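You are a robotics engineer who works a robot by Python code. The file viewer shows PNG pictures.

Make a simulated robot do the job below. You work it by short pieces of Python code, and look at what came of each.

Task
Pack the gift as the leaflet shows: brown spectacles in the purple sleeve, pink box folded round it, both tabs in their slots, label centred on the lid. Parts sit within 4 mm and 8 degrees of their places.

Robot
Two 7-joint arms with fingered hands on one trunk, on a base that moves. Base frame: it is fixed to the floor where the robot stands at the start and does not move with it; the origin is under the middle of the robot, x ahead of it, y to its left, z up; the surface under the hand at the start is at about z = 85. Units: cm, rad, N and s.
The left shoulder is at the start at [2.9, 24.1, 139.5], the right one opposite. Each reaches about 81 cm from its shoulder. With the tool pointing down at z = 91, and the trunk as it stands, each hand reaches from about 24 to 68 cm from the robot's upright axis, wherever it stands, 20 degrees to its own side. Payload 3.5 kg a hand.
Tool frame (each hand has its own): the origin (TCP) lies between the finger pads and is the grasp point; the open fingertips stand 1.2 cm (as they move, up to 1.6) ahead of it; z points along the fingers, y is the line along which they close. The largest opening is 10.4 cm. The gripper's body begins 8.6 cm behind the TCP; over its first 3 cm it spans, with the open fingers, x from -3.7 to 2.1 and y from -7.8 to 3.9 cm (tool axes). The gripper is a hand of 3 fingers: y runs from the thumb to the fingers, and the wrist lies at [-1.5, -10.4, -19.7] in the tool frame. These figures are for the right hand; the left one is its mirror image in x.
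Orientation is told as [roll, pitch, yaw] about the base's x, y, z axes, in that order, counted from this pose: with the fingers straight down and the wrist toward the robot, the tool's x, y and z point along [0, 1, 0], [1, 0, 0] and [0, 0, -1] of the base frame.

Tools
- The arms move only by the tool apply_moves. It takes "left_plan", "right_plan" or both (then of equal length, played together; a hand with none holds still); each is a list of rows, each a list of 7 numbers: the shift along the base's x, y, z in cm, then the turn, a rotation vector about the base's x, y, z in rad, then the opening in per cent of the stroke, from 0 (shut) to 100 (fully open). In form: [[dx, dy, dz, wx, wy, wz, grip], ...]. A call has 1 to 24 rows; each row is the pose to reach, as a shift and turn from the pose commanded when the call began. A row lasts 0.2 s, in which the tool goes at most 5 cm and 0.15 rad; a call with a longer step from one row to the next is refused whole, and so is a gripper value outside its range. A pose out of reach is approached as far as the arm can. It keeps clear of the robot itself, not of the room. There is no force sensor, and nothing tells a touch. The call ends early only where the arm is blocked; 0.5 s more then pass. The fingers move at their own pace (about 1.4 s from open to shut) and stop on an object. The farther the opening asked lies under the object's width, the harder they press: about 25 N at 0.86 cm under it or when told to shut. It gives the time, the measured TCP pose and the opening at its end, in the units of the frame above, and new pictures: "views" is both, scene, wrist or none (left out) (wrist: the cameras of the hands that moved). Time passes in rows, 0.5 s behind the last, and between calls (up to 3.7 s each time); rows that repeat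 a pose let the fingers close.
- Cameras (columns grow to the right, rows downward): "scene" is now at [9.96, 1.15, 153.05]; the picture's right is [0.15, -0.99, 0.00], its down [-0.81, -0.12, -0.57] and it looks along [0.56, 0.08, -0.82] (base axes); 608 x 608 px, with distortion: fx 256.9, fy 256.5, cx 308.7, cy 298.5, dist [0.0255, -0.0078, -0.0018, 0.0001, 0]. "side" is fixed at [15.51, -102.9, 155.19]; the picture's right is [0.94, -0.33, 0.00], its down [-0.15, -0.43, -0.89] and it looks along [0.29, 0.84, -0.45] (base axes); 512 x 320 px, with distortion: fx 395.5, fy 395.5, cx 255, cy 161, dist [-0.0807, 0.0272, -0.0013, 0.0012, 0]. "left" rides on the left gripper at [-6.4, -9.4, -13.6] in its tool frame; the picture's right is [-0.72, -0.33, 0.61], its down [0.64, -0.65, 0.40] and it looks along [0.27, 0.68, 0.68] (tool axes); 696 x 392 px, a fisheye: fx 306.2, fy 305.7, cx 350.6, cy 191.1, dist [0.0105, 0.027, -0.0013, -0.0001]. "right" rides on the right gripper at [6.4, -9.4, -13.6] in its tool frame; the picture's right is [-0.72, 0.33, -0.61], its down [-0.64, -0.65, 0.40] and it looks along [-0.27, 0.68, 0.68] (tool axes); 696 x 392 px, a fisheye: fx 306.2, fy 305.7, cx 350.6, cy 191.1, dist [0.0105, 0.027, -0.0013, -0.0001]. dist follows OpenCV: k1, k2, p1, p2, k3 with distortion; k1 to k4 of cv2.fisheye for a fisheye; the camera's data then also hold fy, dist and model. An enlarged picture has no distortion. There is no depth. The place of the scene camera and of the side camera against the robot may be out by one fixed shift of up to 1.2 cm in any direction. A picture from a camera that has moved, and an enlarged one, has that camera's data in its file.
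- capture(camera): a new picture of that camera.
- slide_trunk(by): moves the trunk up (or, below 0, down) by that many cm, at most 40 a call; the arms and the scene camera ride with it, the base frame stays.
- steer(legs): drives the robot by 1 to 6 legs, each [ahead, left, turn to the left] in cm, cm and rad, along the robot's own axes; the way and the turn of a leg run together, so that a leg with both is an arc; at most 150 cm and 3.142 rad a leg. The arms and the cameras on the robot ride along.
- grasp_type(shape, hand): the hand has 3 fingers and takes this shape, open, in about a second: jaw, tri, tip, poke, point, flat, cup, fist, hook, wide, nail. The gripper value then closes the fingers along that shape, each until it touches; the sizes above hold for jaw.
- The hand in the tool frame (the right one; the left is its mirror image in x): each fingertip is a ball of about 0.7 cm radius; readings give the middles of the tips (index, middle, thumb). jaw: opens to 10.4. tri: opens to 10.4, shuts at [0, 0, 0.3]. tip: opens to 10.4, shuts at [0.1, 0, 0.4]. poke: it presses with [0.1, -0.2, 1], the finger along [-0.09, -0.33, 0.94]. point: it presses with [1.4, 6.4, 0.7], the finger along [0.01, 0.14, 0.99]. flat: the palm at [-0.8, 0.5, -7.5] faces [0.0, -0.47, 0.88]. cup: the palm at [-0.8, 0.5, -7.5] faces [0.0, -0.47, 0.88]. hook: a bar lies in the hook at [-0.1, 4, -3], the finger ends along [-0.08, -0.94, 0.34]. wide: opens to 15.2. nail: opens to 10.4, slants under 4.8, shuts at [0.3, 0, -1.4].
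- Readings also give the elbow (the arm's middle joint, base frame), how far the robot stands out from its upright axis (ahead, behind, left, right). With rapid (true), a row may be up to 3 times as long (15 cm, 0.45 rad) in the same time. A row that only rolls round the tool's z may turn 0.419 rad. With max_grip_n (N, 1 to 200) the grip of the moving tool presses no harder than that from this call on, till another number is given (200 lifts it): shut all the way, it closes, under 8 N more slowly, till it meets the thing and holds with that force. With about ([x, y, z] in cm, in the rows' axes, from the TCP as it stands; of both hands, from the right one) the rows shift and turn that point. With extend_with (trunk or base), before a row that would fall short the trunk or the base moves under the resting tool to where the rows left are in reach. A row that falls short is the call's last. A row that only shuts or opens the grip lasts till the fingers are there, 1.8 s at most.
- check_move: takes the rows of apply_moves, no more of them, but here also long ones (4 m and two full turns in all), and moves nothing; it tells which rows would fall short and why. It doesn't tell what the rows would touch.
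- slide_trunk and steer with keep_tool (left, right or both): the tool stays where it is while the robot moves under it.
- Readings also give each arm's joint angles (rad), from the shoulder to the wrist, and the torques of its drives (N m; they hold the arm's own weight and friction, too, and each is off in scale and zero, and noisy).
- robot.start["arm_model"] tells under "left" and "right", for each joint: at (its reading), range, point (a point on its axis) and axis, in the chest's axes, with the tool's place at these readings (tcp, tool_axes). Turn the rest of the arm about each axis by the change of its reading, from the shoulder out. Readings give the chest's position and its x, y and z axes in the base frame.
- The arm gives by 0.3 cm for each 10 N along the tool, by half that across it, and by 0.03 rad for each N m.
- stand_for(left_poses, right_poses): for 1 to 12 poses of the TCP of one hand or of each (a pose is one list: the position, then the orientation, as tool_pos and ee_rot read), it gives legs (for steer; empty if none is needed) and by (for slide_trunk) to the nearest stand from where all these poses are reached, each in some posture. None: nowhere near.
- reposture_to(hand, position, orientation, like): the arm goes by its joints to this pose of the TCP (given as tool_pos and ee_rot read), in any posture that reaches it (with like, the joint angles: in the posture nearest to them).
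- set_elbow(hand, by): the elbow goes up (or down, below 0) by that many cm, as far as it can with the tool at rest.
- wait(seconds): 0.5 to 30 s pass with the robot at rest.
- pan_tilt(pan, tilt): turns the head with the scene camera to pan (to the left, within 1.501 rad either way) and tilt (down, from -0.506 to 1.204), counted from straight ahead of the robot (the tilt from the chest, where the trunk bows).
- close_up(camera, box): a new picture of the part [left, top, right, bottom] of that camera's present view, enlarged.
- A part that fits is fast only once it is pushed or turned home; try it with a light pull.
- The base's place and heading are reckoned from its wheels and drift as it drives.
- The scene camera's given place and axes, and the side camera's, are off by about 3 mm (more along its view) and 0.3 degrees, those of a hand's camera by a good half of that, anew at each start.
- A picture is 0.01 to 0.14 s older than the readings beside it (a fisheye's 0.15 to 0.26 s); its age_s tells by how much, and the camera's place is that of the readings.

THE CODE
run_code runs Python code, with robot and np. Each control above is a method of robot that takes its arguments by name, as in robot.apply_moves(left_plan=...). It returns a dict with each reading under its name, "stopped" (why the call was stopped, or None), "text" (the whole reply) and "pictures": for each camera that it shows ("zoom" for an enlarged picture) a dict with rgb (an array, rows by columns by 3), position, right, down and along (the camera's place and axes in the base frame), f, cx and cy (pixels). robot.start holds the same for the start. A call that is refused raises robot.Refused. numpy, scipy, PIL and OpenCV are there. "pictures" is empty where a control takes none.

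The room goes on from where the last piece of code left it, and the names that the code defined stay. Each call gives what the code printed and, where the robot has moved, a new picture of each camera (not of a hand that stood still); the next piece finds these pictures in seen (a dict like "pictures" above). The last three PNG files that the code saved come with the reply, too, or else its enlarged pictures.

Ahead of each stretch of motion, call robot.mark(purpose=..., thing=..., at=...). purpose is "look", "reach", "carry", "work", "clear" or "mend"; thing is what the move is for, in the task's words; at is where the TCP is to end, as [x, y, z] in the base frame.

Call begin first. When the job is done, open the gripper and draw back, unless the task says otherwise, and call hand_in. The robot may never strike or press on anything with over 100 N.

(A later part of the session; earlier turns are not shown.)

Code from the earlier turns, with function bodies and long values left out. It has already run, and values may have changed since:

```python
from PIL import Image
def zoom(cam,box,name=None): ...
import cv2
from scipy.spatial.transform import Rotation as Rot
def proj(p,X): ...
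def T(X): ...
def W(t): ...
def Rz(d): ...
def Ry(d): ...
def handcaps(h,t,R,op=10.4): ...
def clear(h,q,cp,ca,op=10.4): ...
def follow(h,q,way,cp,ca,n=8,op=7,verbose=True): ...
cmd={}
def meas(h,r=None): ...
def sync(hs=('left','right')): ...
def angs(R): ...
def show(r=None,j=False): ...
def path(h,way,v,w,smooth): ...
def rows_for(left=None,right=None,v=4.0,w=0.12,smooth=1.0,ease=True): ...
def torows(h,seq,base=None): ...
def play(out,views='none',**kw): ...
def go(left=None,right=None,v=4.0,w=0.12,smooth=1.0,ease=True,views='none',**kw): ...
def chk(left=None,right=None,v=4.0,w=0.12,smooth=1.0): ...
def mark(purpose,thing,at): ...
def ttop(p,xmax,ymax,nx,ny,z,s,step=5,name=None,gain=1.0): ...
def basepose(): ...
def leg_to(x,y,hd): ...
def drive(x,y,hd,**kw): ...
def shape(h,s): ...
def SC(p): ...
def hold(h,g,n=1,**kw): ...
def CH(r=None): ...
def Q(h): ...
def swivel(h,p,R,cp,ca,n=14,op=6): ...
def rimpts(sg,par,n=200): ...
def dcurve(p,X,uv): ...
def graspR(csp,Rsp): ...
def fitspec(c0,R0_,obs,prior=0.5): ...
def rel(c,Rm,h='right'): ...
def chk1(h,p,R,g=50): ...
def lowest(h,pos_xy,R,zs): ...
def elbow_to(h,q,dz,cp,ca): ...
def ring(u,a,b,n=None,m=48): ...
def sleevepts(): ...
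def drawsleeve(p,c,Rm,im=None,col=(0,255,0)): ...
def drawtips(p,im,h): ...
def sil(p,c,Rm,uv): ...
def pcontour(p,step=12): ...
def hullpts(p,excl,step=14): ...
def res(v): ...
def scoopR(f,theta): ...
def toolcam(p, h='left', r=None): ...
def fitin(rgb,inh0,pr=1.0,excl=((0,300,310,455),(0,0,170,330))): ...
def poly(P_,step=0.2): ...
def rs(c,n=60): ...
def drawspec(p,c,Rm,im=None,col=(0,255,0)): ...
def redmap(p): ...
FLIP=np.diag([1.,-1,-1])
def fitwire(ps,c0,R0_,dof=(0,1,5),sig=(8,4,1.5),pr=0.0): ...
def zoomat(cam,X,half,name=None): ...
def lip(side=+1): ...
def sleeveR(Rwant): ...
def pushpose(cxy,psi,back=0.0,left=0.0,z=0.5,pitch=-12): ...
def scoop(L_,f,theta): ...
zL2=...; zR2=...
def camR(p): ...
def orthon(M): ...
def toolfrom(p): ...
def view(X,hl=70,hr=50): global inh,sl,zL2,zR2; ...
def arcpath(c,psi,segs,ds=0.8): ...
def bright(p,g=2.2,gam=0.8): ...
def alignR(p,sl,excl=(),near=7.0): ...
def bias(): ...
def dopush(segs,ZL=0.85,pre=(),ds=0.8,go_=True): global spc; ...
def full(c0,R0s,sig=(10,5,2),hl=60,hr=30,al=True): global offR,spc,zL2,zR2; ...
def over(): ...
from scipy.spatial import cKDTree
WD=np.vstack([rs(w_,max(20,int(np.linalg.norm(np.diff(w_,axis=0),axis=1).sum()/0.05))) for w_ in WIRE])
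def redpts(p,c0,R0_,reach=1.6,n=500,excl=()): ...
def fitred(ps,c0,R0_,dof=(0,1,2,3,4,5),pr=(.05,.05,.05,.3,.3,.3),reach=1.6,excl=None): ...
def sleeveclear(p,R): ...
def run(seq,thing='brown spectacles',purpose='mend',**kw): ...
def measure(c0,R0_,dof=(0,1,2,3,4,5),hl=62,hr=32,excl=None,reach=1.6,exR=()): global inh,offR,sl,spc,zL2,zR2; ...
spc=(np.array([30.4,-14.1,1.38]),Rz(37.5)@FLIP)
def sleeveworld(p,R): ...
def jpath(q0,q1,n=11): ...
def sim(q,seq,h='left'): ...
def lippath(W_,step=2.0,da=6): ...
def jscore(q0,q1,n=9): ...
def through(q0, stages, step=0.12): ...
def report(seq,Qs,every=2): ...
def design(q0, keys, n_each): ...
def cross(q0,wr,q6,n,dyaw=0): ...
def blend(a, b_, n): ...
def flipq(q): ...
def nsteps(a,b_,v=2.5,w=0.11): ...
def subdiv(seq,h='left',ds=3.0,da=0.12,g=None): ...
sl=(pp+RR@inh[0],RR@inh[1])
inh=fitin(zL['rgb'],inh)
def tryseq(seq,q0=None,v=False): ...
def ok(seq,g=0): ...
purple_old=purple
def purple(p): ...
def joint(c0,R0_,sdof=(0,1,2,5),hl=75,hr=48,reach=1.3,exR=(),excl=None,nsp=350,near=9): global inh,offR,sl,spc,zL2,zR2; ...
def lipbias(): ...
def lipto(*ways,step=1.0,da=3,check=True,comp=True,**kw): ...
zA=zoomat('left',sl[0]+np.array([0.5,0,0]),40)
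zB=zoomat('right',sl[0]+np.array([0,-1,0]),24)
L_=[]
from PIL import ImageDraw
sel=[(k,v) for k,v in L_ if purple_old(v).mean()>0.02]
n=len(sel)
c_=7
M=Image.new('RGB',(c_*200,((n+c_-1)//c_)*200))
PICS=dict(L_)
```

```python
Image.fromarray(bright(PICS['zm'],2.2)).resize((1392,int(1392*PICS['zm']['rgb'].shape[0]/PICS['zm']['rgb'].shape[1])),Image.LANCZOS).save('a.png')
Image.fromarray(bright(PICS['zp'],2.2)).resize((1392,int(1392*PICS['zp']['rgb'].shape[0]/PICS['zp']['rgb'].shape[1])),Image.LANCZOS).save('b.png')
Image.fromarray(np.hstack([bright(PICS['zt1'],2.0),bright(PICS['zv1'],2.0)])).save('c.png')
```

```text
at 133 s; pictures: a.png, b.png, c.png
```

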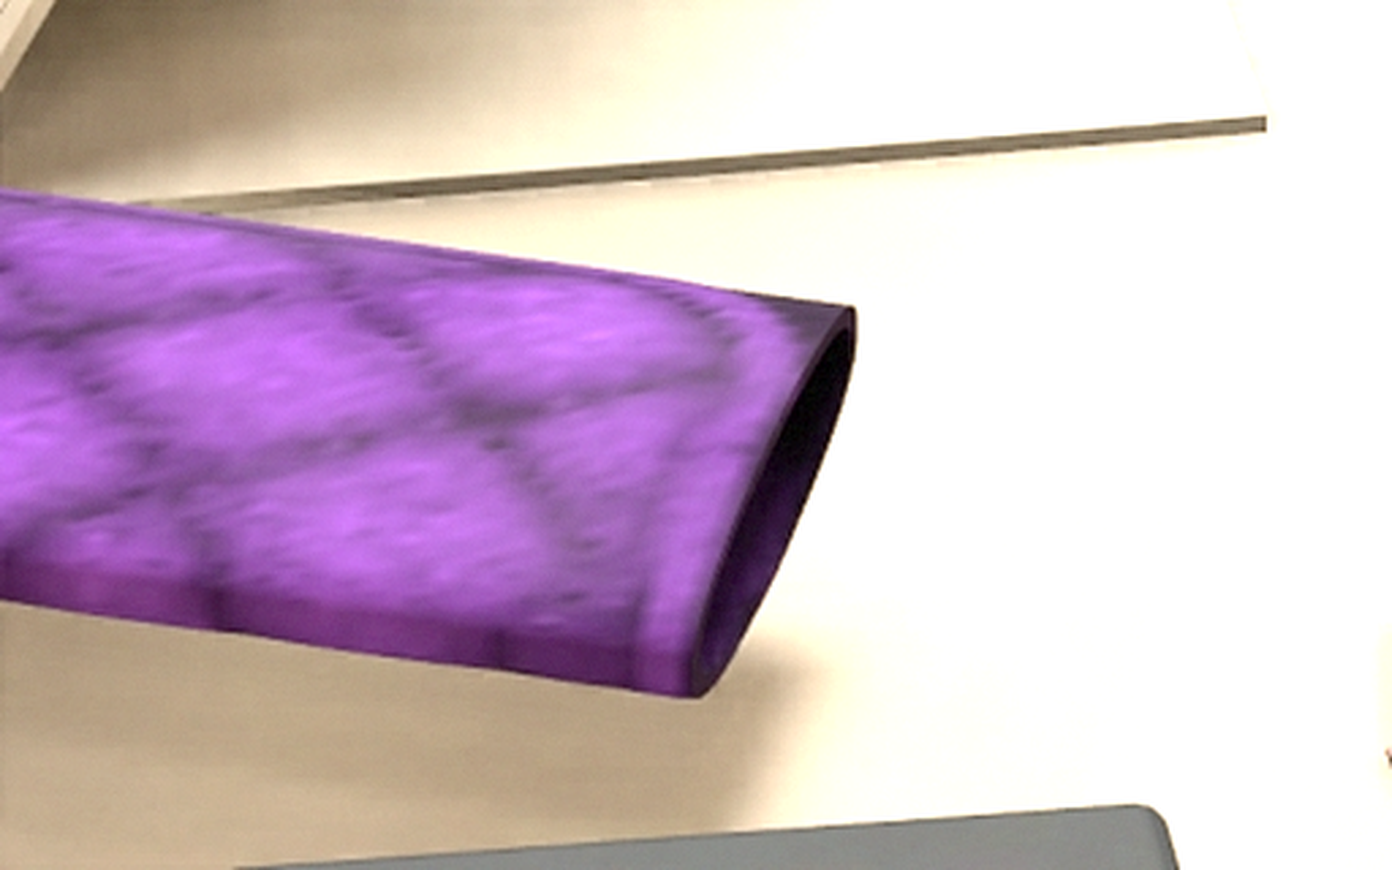

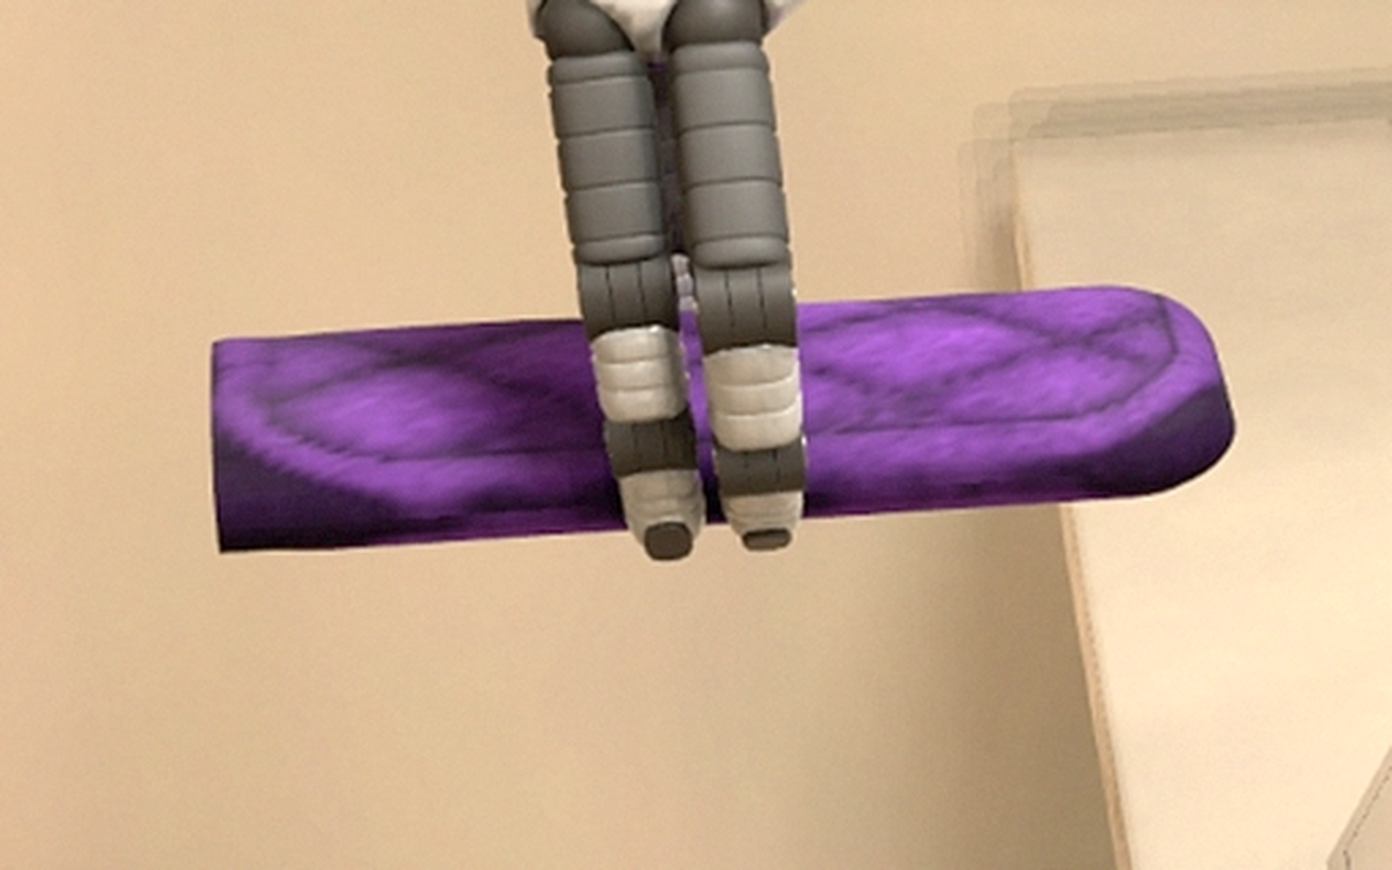

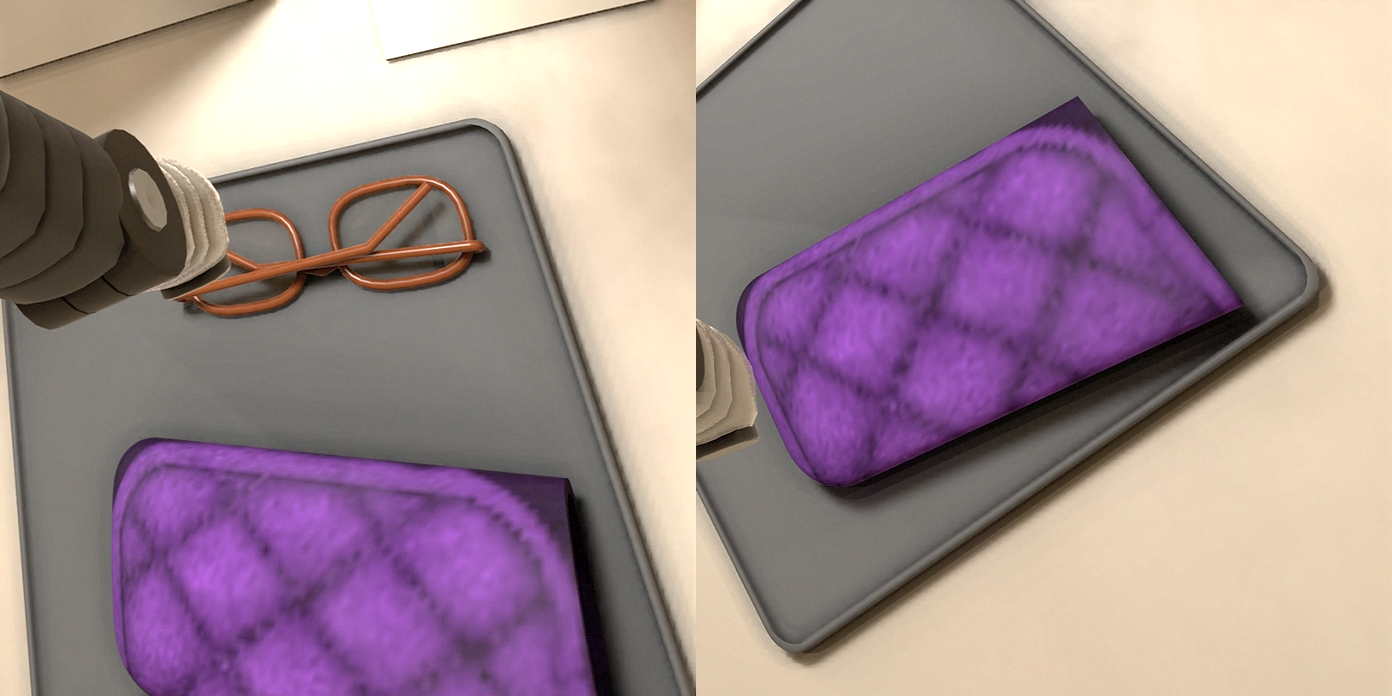

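```python
def lipnow():
    p,R=meas('left'); return p+R@lip(1)
def nudge(*ds,n=2,**kw):
    # relative lip moves: (dx,dy,dz,dtheta)
    cur=cmd['left']; seq=[]
    for d in ds:
        L0=cur[0]+cur[1]@lip(1); ax=(cur[1]@inh[1])[:,0]; h_=np.cross([0,0,1.],ax); h_/=np.linalg.norm(h_)
        R=Rot.from_rotvec(h_*np.radians(d[3] if len(d)>3 else 0)).as_matrix()@cur[1]
        e=(L0+np.array(d[:3])-R@lip(1),R); k=max(n,int(np.ceil(np.linalg.norm(d[:3])/0.6)),int(np.ceil(abs(d[3] if len(d)>3 else 0)/2.5)))
        seq+=blend(cur,e,k); cur=e
    run([a+(0,) for a in seq],**kw); print('lip cmd',cur[0]+cur[1]@lip(1),'meas',lipnow())
print('before: cmd',cmd['left'][0]+cmd['left'][1]@lip(1),'meas',lipnow())
ref0=zoom('left',[400,220,520,340])
for dth in (-1,-2,-3):
    L0=cmd['left'][0]+cmd['left'][1]@lip(1); print(dth,ok([scoop(L0+[-0.5,0,0],4,44+dth),scoop(L0+[-0.5,0,-0.35],4,44+dth),scoop(L0+[1,0,-0.35],4,44+dth)]))
```

```text
before: cmd [ 27.21 -18.11  -0.18] meas [ 26.91 -18.45  -0.28]
-1 (True, 'every row is in reach')
-2 (True, 'every row is in reach')
-3 (True, 'every row is in reach')
at 133 s; pictures: scene, side, 464_zoom.png
```

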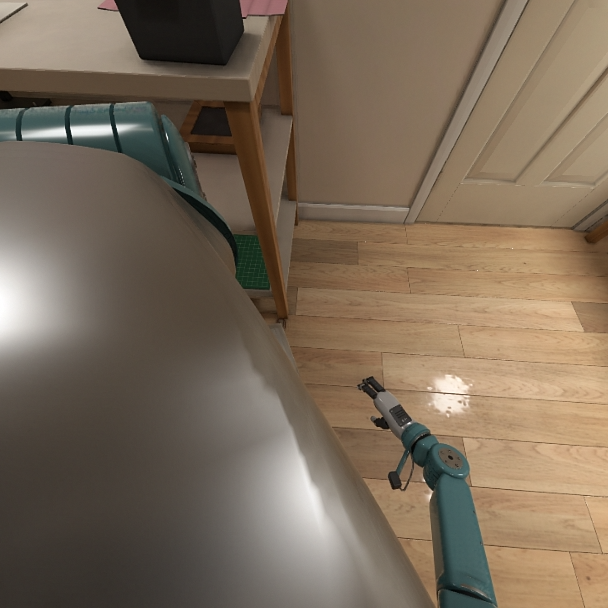

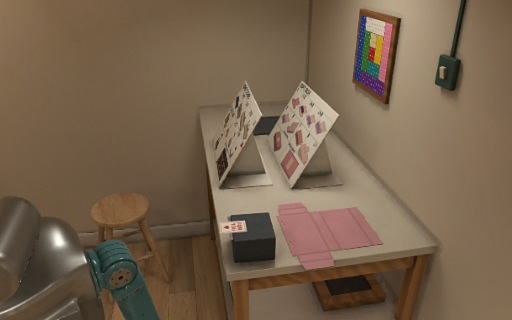

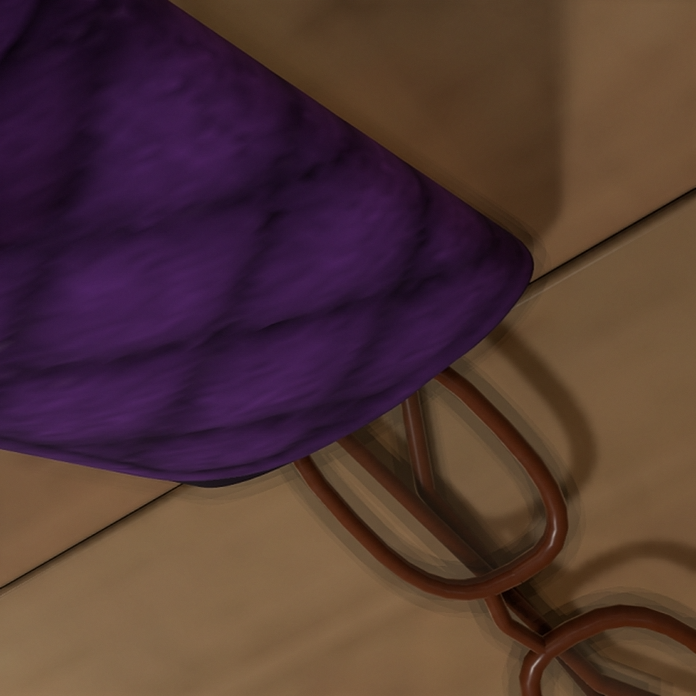

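```python
L0=cmd['left'][0]+cmd['left'][1]@lip(1)
for dth in (-4,-5,-6,-8):
    print(dth,ok([scoop(L0+[-0.5,0,0],4,44+dth),scoop(L0+[-0.5,0,-0.35],4,44+dth),scoop(L0+[1,0,-0.35],4,44+dth)])[1][:200])
print(np.degrees(np.arcsin((cmd['left'][1]@inh[1])[2,0])))
```

```text
-4 every row is in reach
-5 left hand would fall short: row 1, 2, 3 (row 1: the arm would meet the robot's body; short by 0.4 cm and 0.017 rad; no clear posture reaches the last pose from here; with extend_with the robot looks f
-6 left hand would fall short: row 1, 2, 3 (row 1: the arm is stretched; short by 0.7 cm and 0.035 rad; no clear posture reaches the last pose from here; with extend_with the robot looks for a place from
-8 left hand would fall short: row 1, 2, 3 (row 1: the arm is stretched; short by 1.2 cm and 0.07 rad; no clear posture reaches the last pose from here; with extend_with the robot looks for a place from 
-43.543325803302395
at 133 s; pictures: scene, side
```

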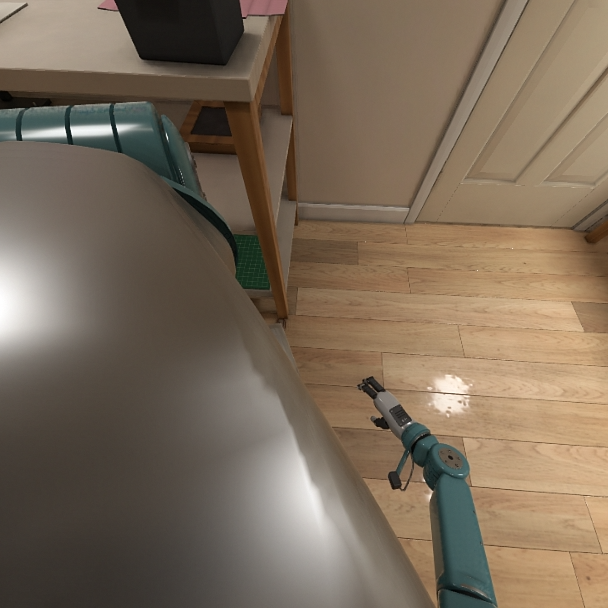

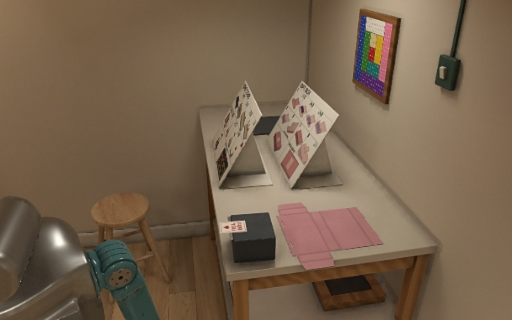

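```python
def shiftof(a,b):
    m=purple(a)|purple(b); m=cv2.erode((purple(a)&purple(b)).astype(np.uint8),np.ones((9,9),np.uint8))
    ga=cv2.cvtColor(a['rgb'],cv2.COLOR_RGB2GRAY).astype(np.float32); gb=cv2.cvtColor(b['rgb'],cv2.COLOR_RGB2GRAY).astype(np.float32)
    out=[]
    for A_ in (a,b):
        c=pcontour(A_,1); k=c[(c[:,0]>380)&(c[:,1]>5)]; out.append((k[k[:,0].argmax()],c[(c[:,0]>300)&(c[:,0]<302)][:,1].max()))
    print('corner',out[0][0],'->',out[1][0],'edge',out[0][1],'->',out[1][1])
nudge((-0.6,0,0,-2.0),(0,0,-0.3,0))
ref1=zoom('left',[400,220,520,340]); shiftof(ref0,ref1)
joint(*spc,sdof=(0,1,2,3,4,5))
```

```text
t 134.5 stopped None base [-19.16 -13.07] -63.7 chest z 90.71
  left [ 15.18 -19.17  11.08] [-174.3   -46.98    4.35] w 1.69 err [ 0.01 -0.21  0.07] 0.005 elb [ 11.83 -16.39  59.38]
     q [ 0.39  0.16 -1.2   0.48 -0.47 -0.43 -0.33] tq [-0.23  0.87  0.18  0.61 -0.07 -0.07 -0.02] tips [[-0.64, 1.17, 0.37], [0.98, 1.36, 0.41], [-0.1, -2.03, 0.27]]
  right [  6.83 -47.84  28.06] [24.99 18.05 10.03] w 7.24 err [-0.    0.06 -0.05] 0.001 elb [-23.46 -51.1   62.6 ]
     q [ 0.9  -0.01 -1.11  0.63  1.85 -0.76 -1.78] tq [ 7.42 -3.9   1.53  3.4   0.45 -0.31  0.01] tips [[0.64, 4.33, 0.39], [-1.13, 4.3, 0.41], [0.0, -4.4, 0.27]]
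lip cmd [ 26.61 -18.11  -0.48] meas [ 26.59 -18.38  -0.45]
corner [532. 268.] -> [542. 292.] edge 458.0 -> 478.0
mouth in tool [-0.85 -0.92 16.04] rot [ 2.3  -3.31  1.08] offR [-0.34 -0.05  0.1 ] res L 0.40 R 0.46 mm
lip [ 26.81 -18.19  -0.07] upper [ 28.34 -18.07   1.71] theta 40.7 f 4.4 roll 0.1
spec [ 34.31 -18.02   0.91] yaw 2.7 elev 4.9 roll 4.0 [350, 350]
at 134 s; pictures: scene, left, side, a.png, b.png
```

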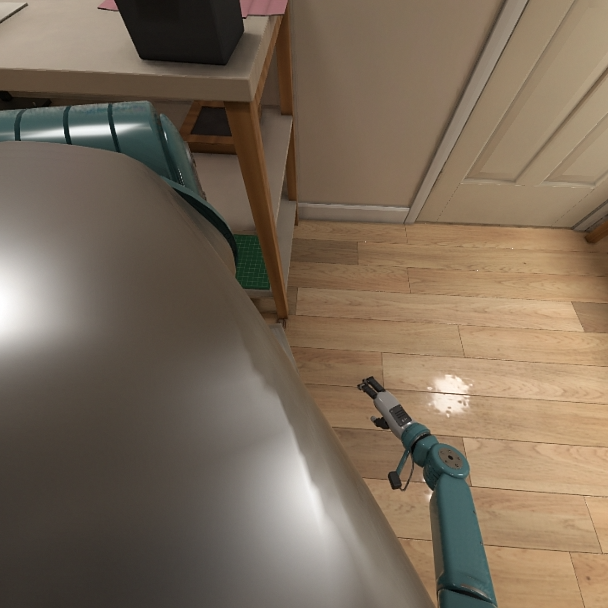

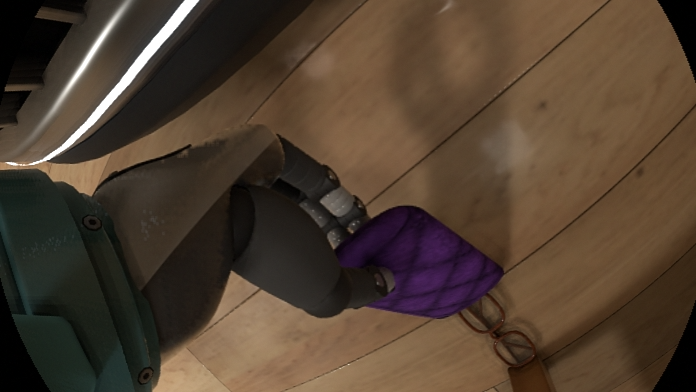

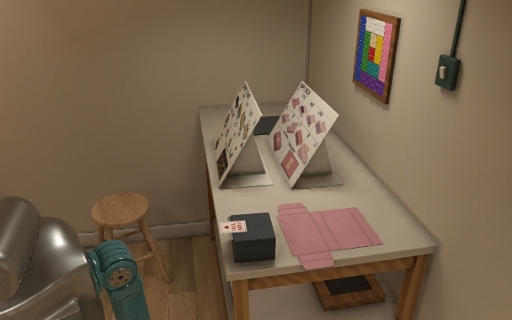

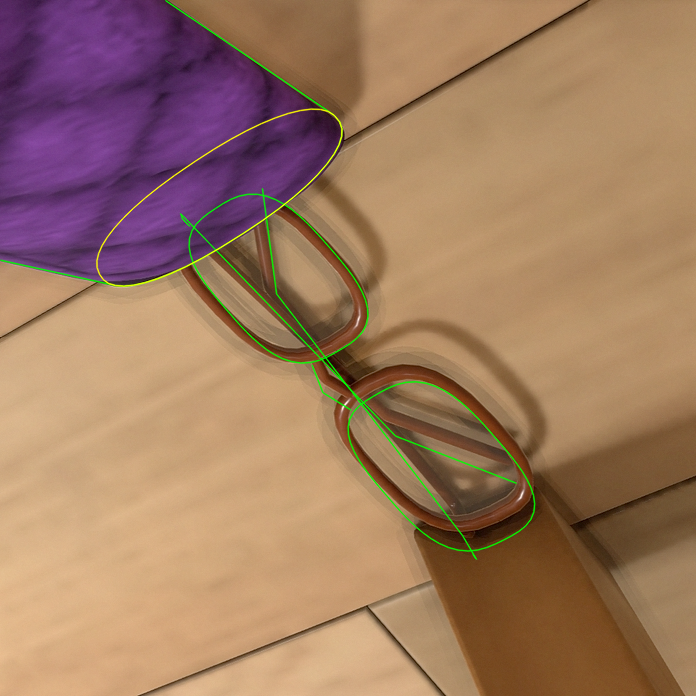

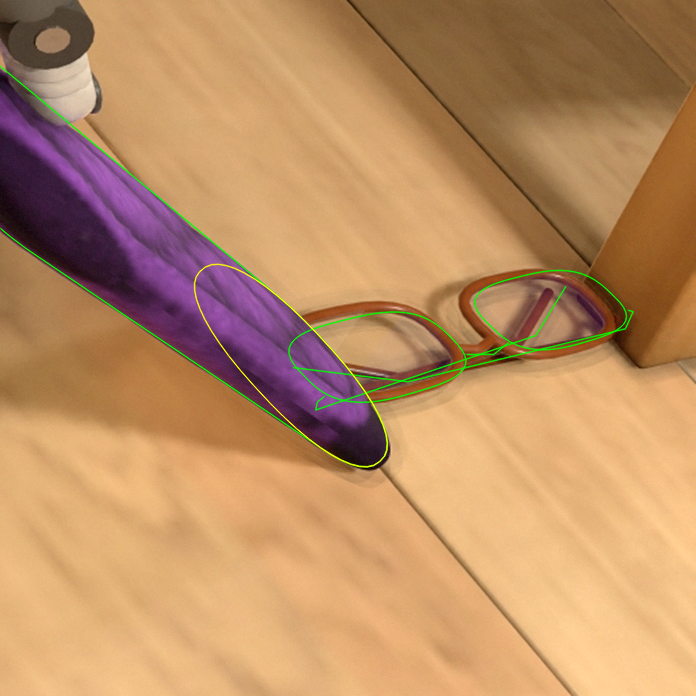

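```python
Image.fromarray(np.hstack([(np.clip(redmap(p),0,1)*255).astype(np.uint8) for p in (zL2,zR2)])).save('a.png')
for p,pts_ in ((zL2,[(470,600),(500,560),(440,560),(400,372),(340,410),(362,300),(200,500),(400,330)]),(zR2,[(640,300),(680,200),(380,305),(462,300),(300,550),(500,220)])):
    g=cv2.GaussianBlur(p['rgb'].astype(float),(0,0),1.5); print([np.round(g[y,x]).tolist() for x,y in pts_])
```

```text
[[52.0, 28.0, 10.0], [52.0, 28.0, 9.0], [48.0, 26.0, 9.0], [56.0, 25.0, 12.0], [83.0, 51.0, 39.0], [59.0, 25.0, 10.0], [114.0, 87.0, 61.0], [71.0, 47.0, 26.0]]
[[46.0, 23.0, 6.0], [58.0, 32.0, 11.0], [61.0, 28.0, 13.0], [46.0, 18.0, 5.0], [87.0, 60.0, 37.0], [67.0, 46.0, 25.0]]
at 134 s; pictures: a.png
```

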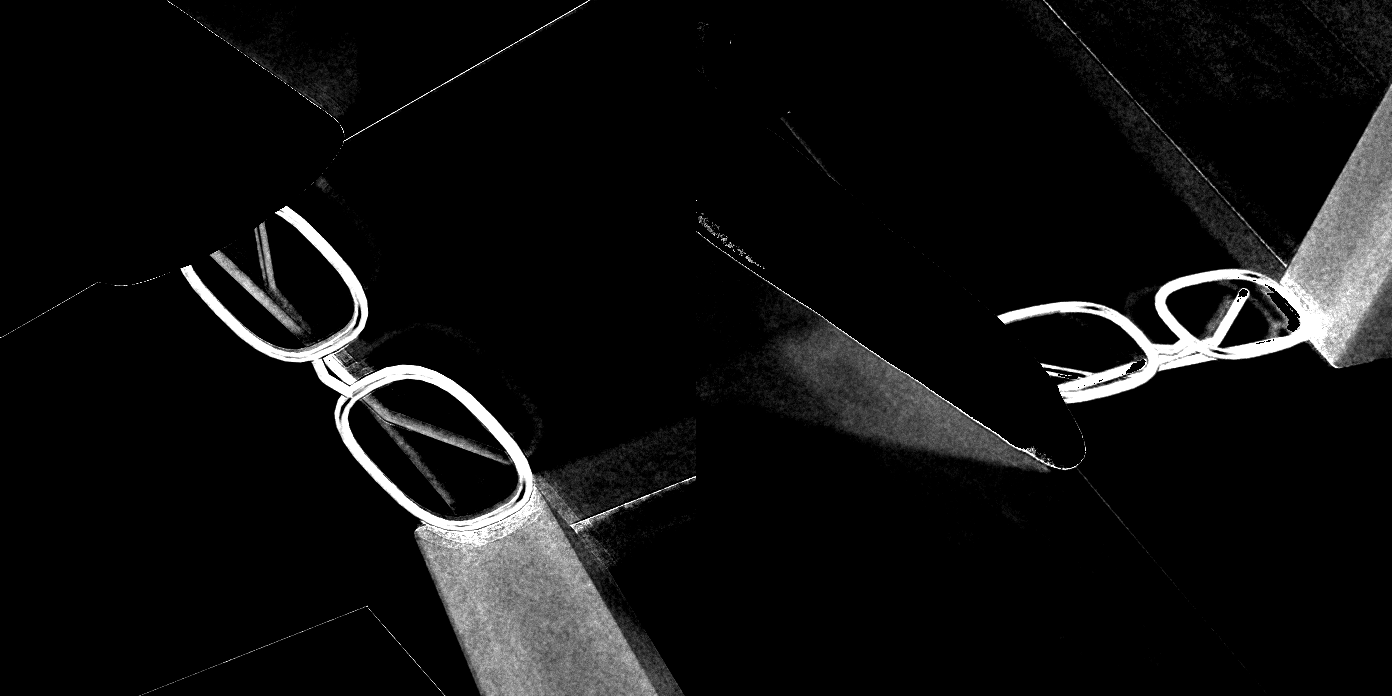

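```python
LEG=np.array([[x,y,z] for x in (40.45,44.5) for y in (-20.3,-15.8) for z in (-0.3,14)])
def redpts(p,c0,R0_,reach=1.6,n=500,excl=()):
    m=(cv2.GaussianBlur(redmap(p),(0,0),1.0)>0.75).astype(np.uint8); m=cv2.morphologyEx(m,cv2.MORPH_OPEN,np.ones((4,4),np.uint8))
    m[cv2.dilate(purple(p).astype(np.uint8),np.ones((7,7),np.uint8))>0]=0
    if LEG is not None: cv2.fillPoly(m,[cv2.convexHull(np.round(proj(p,W(LEG))).astype(np.int32))],0)
    for poly_ in excl: cv2.fillPoly(m,[np.array(poly_,np.int32)],0)
    uv=np.argwhere(m)[:,::-1].astype(float); s_=p['f']/((W(c0)-p['position'])@p['along'])
    d=cKDTree(proj(p,W(WD@R0_.T+c0))).query(uv)[0]; uv=uv[d<reach*s_]
    return uv[np.random.default_rng(0).permutation(len(uv))[:n]],s_
Rs0=Rz(3)@Ry(-1.6)@FLIP
print(Rs0,spc[1])
joint(np.array([34.0,-18.1,1.0]),Rs0,sdof=(0,1,2,3,4,5),nsp=600)
```

```text
[[ 1.    0.05  0.03]
 [ 0.05 -1.    0.  ]
 [ 0.03  0.   -1.  ]] [[ 1.    0.04  0.09]
 [ 0.05 -1.   -0.07]
 [ 0.09  0.07 -0.99]]
mouth in tool [-0.82 -0.93 16.05] rot [ 2.35 -3.18  1.12] offR [-0.32 -0.13  0.11] res L 0.38 R 0.42 mm
lip [ 26.83 -18.21  -0.07] upper [ 28.35 -18.09   1.71] theta 40.6 f 4.2 roll 0.1
spec [ 34.1  -18.02   0.84] yaw 4.1 elev 0.0 roll 0.3 [600, 600]
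at 134 s; pictures: a.png, b.png
```

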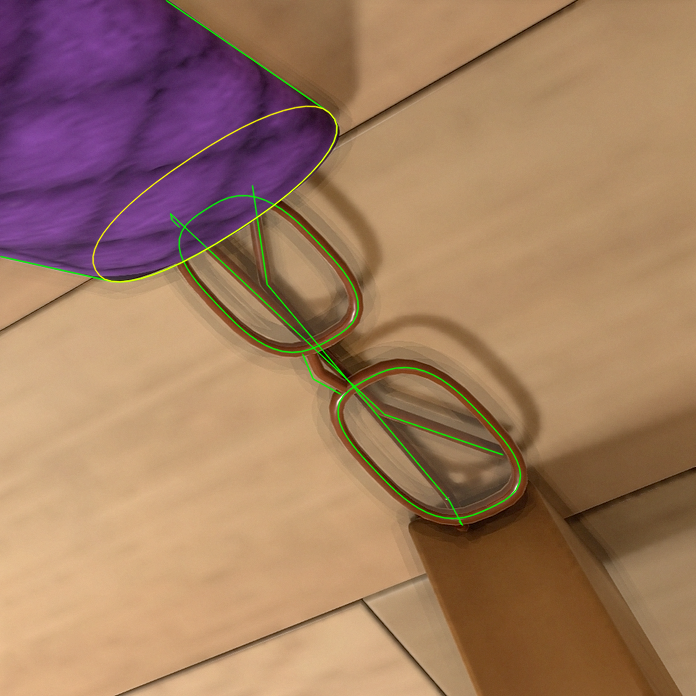

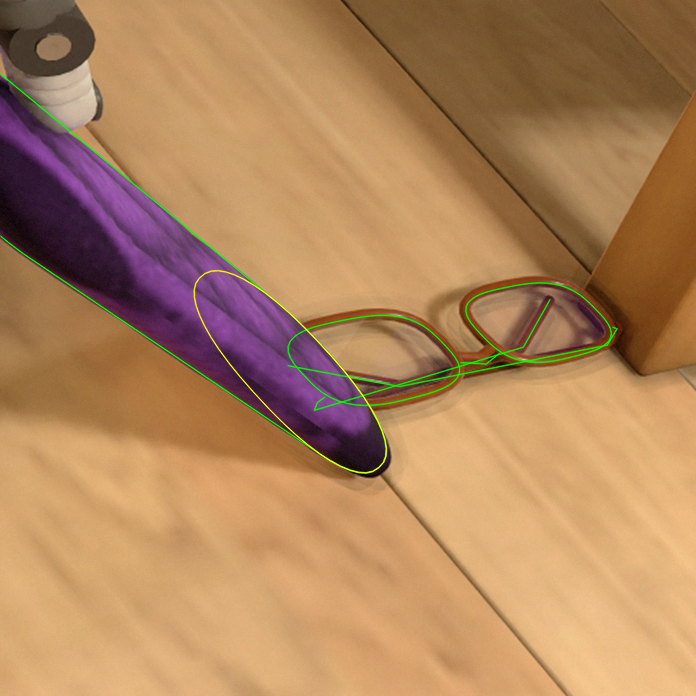

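```python
nudge((0.0,0,0.2,0),(0.65,0.05,0,0))
ref2=zoom('left',[400,220,520,340]); shiftof(ref0,ref2)
joint(*spc,sdof=(0,1,2,3,4,5),nsp=600)
```

```text
t 135.5 stopped None base [-19.17 -13.07] -63.7 chest z 90.72
  left [ 15.31 -19.11  11.16] [-174.01  -46.87    4.47] w 1.7 err [-0.5  -0.2  -0.05] 0.007 elb [ 12.93 -15.93  59.64]
     q [ 0.39  0.19 -1.2   0.53 -0.45 -0.44 -0.35] tq [ 0.74  3.48  0.86 -0.77 -0.24 -0.79 -0.06] tips [[-0.64, 1.17, 0.37], [0.98, 1.36, 0.41], [-0.1, -2.03, 0.27]]
  right [  6.94 -47.95  28.15] [24.99 18.05 10.03] w 7.24 err [ 0.11 -0.05  0.04] 0.001 elb [-23.51 -50.97  62.51]
     q [ 0.9  -0.01 -1.11  0.63  1.85 -0.76 -1.78] tq [ 7.55 -4.09  1.68  3.21  0.45 -0.3  -0.01] tips [[0.64, 4.33, 0.39], [-1.13, 4.3, 0.41], [0.0, -4.4, 0.27]]
lip cmd [ 27.44 -18.07   0.08] meas [ 26.89 -18.31  -0.03]
corner [532. 268.] -> [537. 280.] edge 458.0 -> 468.0
mouth in tool [-0.85 -0.76 16.03] rot [ 1.77 -3.31  1.22] offR [-0.32 -0.4   0.07] res L 0.34 R 0.45 mm
lip [ 26.96 -18.36  -0.04] upper [ 28.51 -18.24   1.72] theta 41.4 f 4.3 roll 0.1
spec [ 34.17 -18.17   0.84] yaw 4.1 elev -0.3 roll -0.0 [600, 600]
at 136 s; pictures: scene, side, a.png, b.png
```

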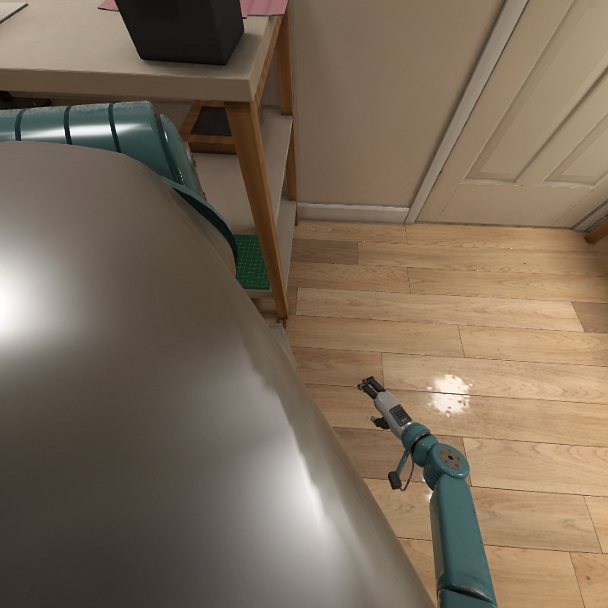

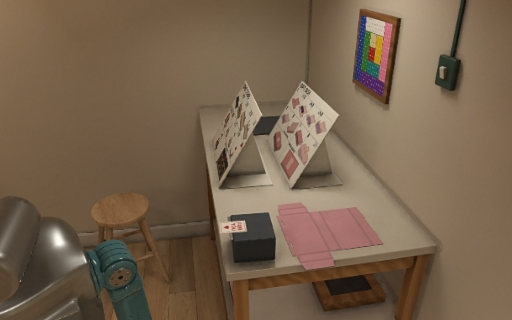

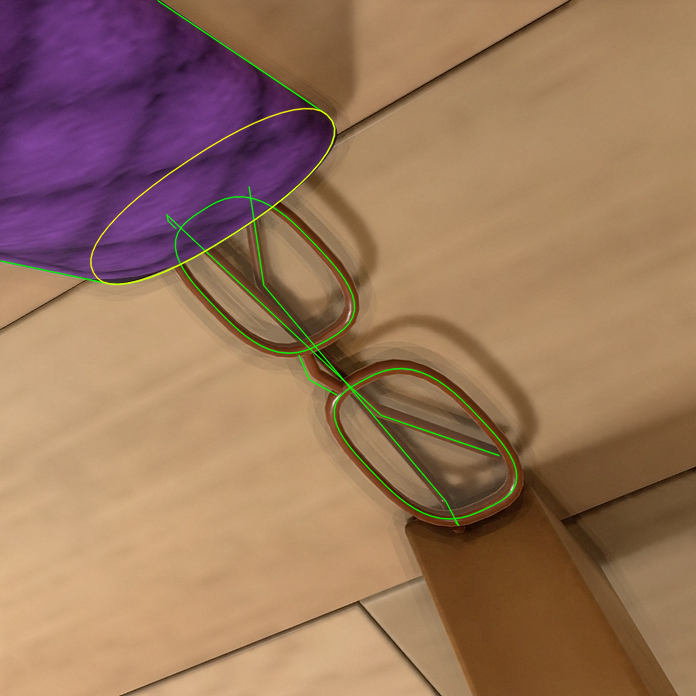

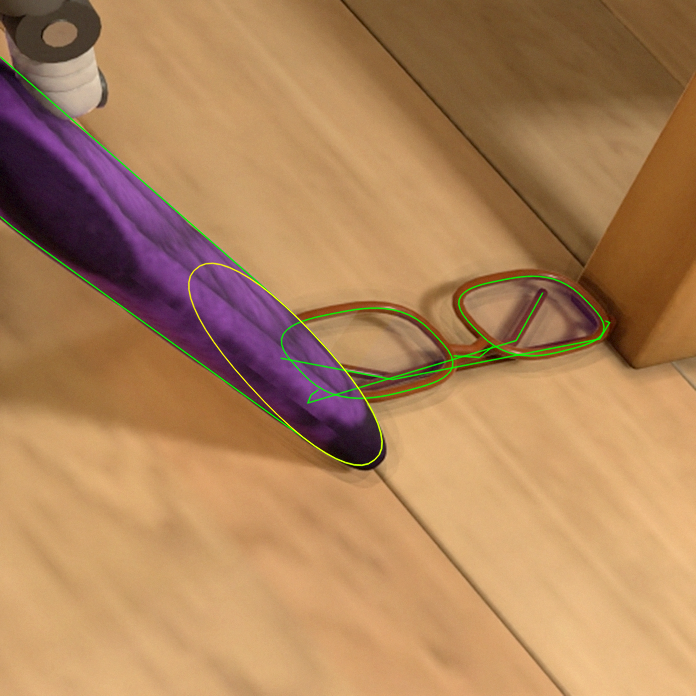

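```python
nudge((0.0,0,0.3,0))
ref2=zoom('left',[400,220,520,340]); shiftof(ref0,ref2)
joint(*spc,sdof=(0,1,2,3,4,5),nsp=600)
```

```text
t 136.4 stopped None base [-19.16 -13.07] -63.7 chest z 90.71
  left [ 15.62 -19.07  11.57] [-174.01  -46.87    4.47] w 1.69 err [-0.2  -0.16  0.06] 0.007 elb [ 13.35 -15.37  59.55]
     q [ 0.38  0.21 -1.2   0.58 -0.42 -0.46 -0.38] tq [-0.59  2.77  0.36  0.32  0.   -0.56 -0.09] tips [[-0.64, 1.17, 0.37], [0.98, 1.36, 0.41], [-0.1, -2.03, 0.27]]
  right [  6.97 -47.93  28.15] [24.99 18.05 10.03] w 7.24 err [ 0.14 -0.03  0.04] 0.001 elb [-23.43 -51.01  62.98]
     q [ 0.9  -0.01 -1.11  0.63  1.85 -0.76 -1.78] tq [ 7.49 -3.44  1.49  3.4   0.48 -0.3   0.02] tips [[0.64, 4.33, 0.39], [-1.13, 4.3, 0.41], [0.0, -4.4, 0.27]]
lip cmd [ 27.3  -18.05   0.27] meas [ 27.05 -18.25   0.27]
corner [532. 268.] -> [527. 268.] edge 458.0 -> 454.0
mouth in tool [-0.81 -0.49 16.11] rot [ 0.94 -3.23  1.11] offR [-0.28 -0.41  0.13] res L 0.39 R 0.49 mm
lip [ 27.02 -18.32   0.03] upper [ 28.6  -18.19   1.76] theta 42.4 f 4.3 roll 0.1
spec [ 34.2  -18.15   0.91] yaw 3.9 elev -0.2 roll 0.1 [600, 600]
at 136 s; pictures: scene, side, a.png, b.png
```

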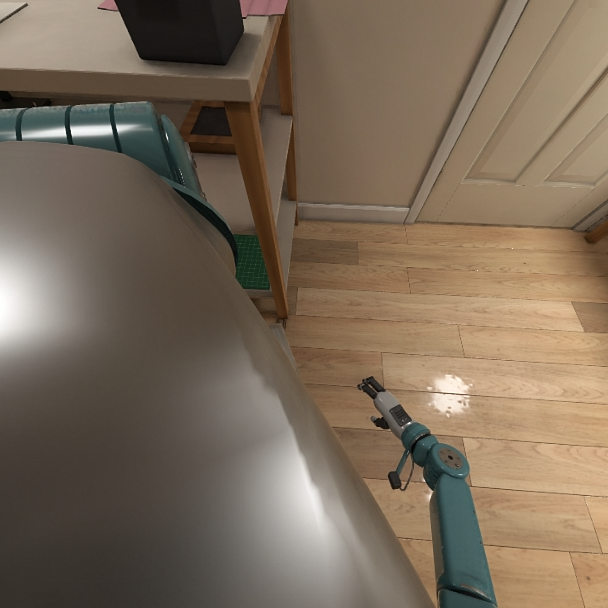

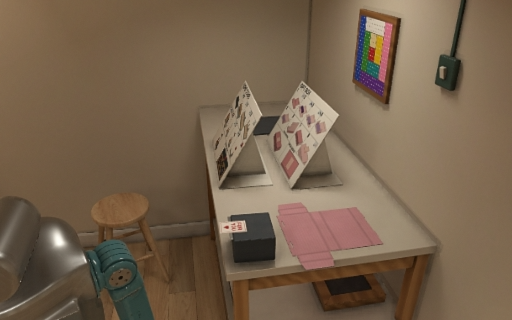

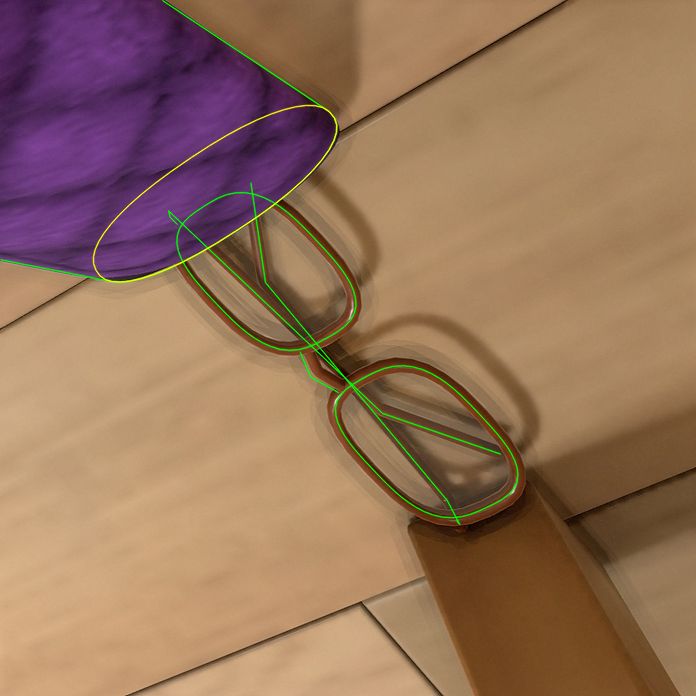

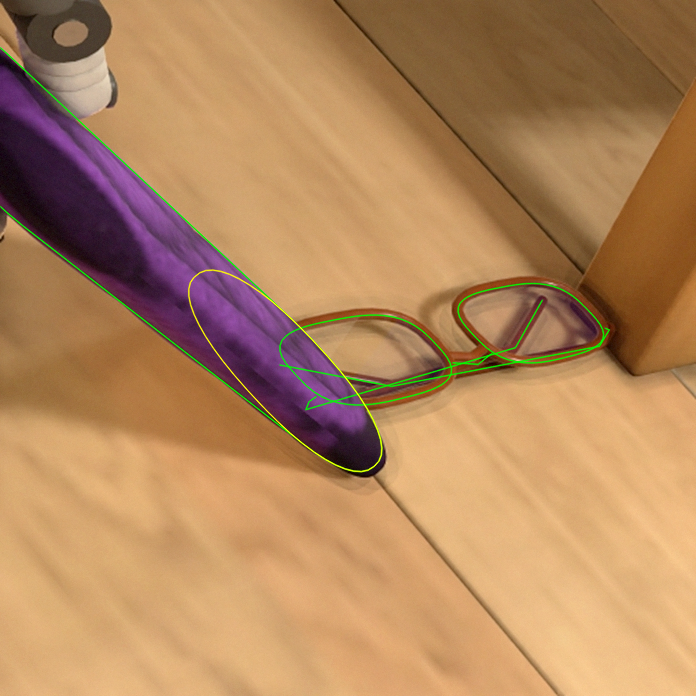

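```python
nudge((0.15,0,0.5,0),(0.1,0,0.5,0))
ref2=zoom('left',[400,220,520,340]); shiftof(ref0,ref2)
joint(*spc,sdof=(0,1,2,3,4,5),nsp=600)
```

```text
t 137.7 stopped None base [-19.16 -13.07] -63.7 chest z 90.71
  left [ 15.98 -19.18  12.48] [-174.07  -47.21    4.41] w 1.76 err [-0.08 -0.27 -0.03] 0.003 elb [ 15.25 -13.89  60.09]
     q [ 0.36  0.29 -1.2   0.75 -0.35 -0.55 -0.45] tq [-0.94  2.2   0.35  1.21 -0.04 -0.48 -0.08] tips [[-0.64, 1.17, 0.37], [1.11, 1.45, 0.5], [-0.23, -2.1, 0.28]]
  right [  6.96 -47.94  28.14] [24.99 18.05 10.03] w 7.24 err [ 0.13 -0.04  0.03] 0.001 elb [-23.43 -51.01  62.98]
     q [ 0.9  -0.01 -1.11  0.63  1.85 -0.76 -1.77] tq [ 7.52 -3.87  1.42  3.41  0.44 -0.26  0.04] tips [[0.64, 4.33, 0.39], [-1.13, 4.3, 0.41], [0.0, -4.4, 0.27]]
lip cmd [ 27.42 -18.11   1.03] meas [ 27.34 -18.41   1.01]
corner [532. 268.] -> [494. 245.] edge 458.0 -> 418.0
mouth in tool [-0.64  0.11 16.02] rot [-1.53 -2.26  0.08] offR [-0.27 -0.39  0.17] res L 0.28 R 0.61 mm
lip [ 27.02 -18.52   0.82] upper [ 28.65 -18.35   2.5 ] theta 44.5 f 3.0 roll 1.4
spec [ 34.29 -18.11   0.96] yaw 4.1 elev -0.7 roll 0.1 [600, 600]
at 138 s; pictures: scene, left, side, a.png, b.png
```

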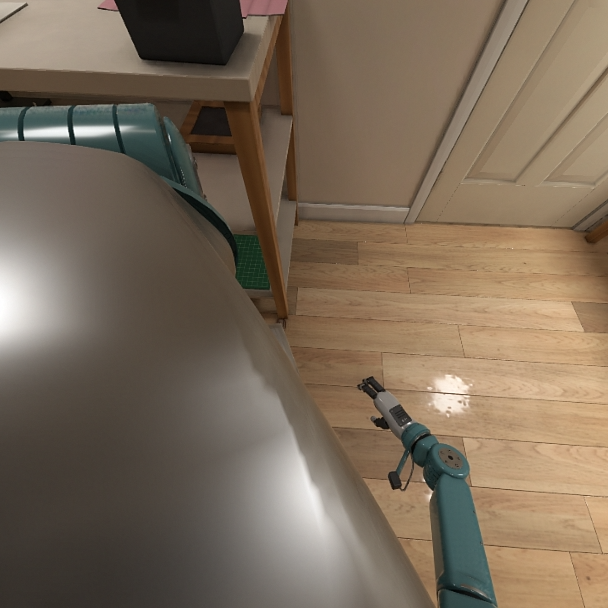

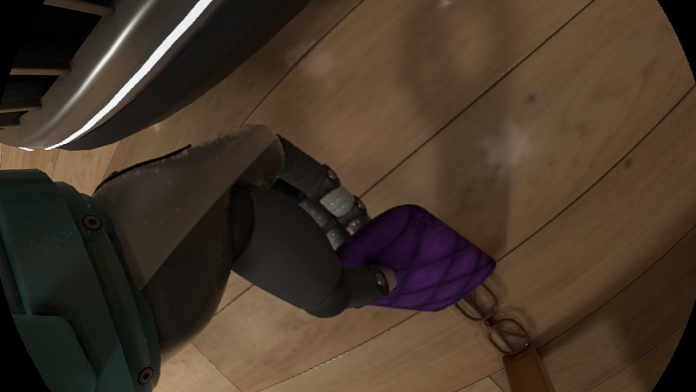

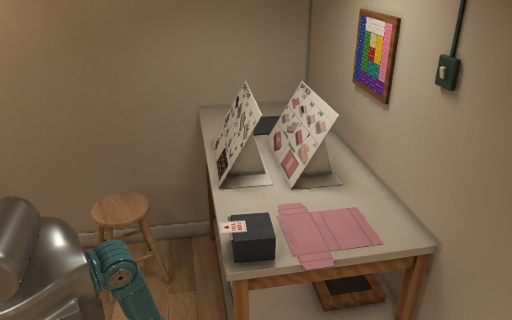

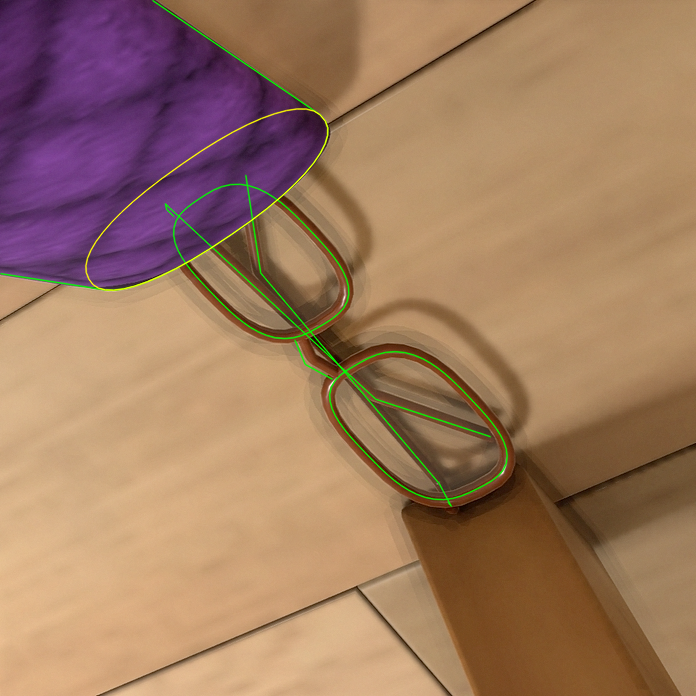

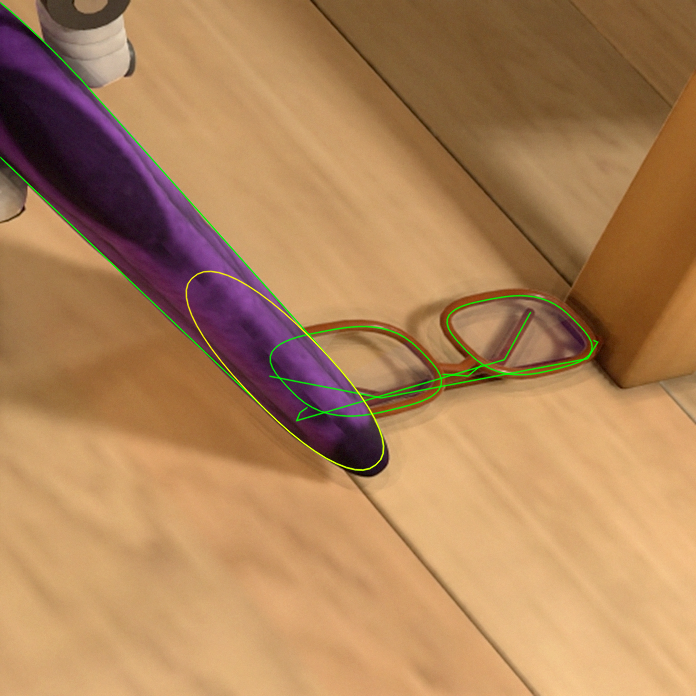

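```python
Image.fromarray(np.hstack([bright(PICS['z1_'],2.2),bright(PICS['zsp'],1.8)])).save('a.png')
zC=zoomat('right',np.array([38.5,-18,0.5]),18); zD=zoomat('left',np.array([38,-18,0.5]),32)
Image.fromarray(np.hstack([bright(zC,2.6),bright(zD,2.0)])).save('b.png')
sel=[(k,v) for k,v in L_ if purple_old(v).mean()<=0.02]
n=len(sel); c_=8; M=Image.new('RGB',(c_*175,((n+c_-1)//c_)*175))
for i,(k,v) in enumerate(sel):
    im=Image.fromarray(bright(v,1.5)); im.thumbnail((175,175)); ImageDraw.Draw(im).text((2,2),k,fill=(0,0,255)); M.paste(im,((i%c_)*175,(i//c_)*175))
M.save('c.png')
```

```text
at 138 s; pictures: a.png, b.png, c.png
```

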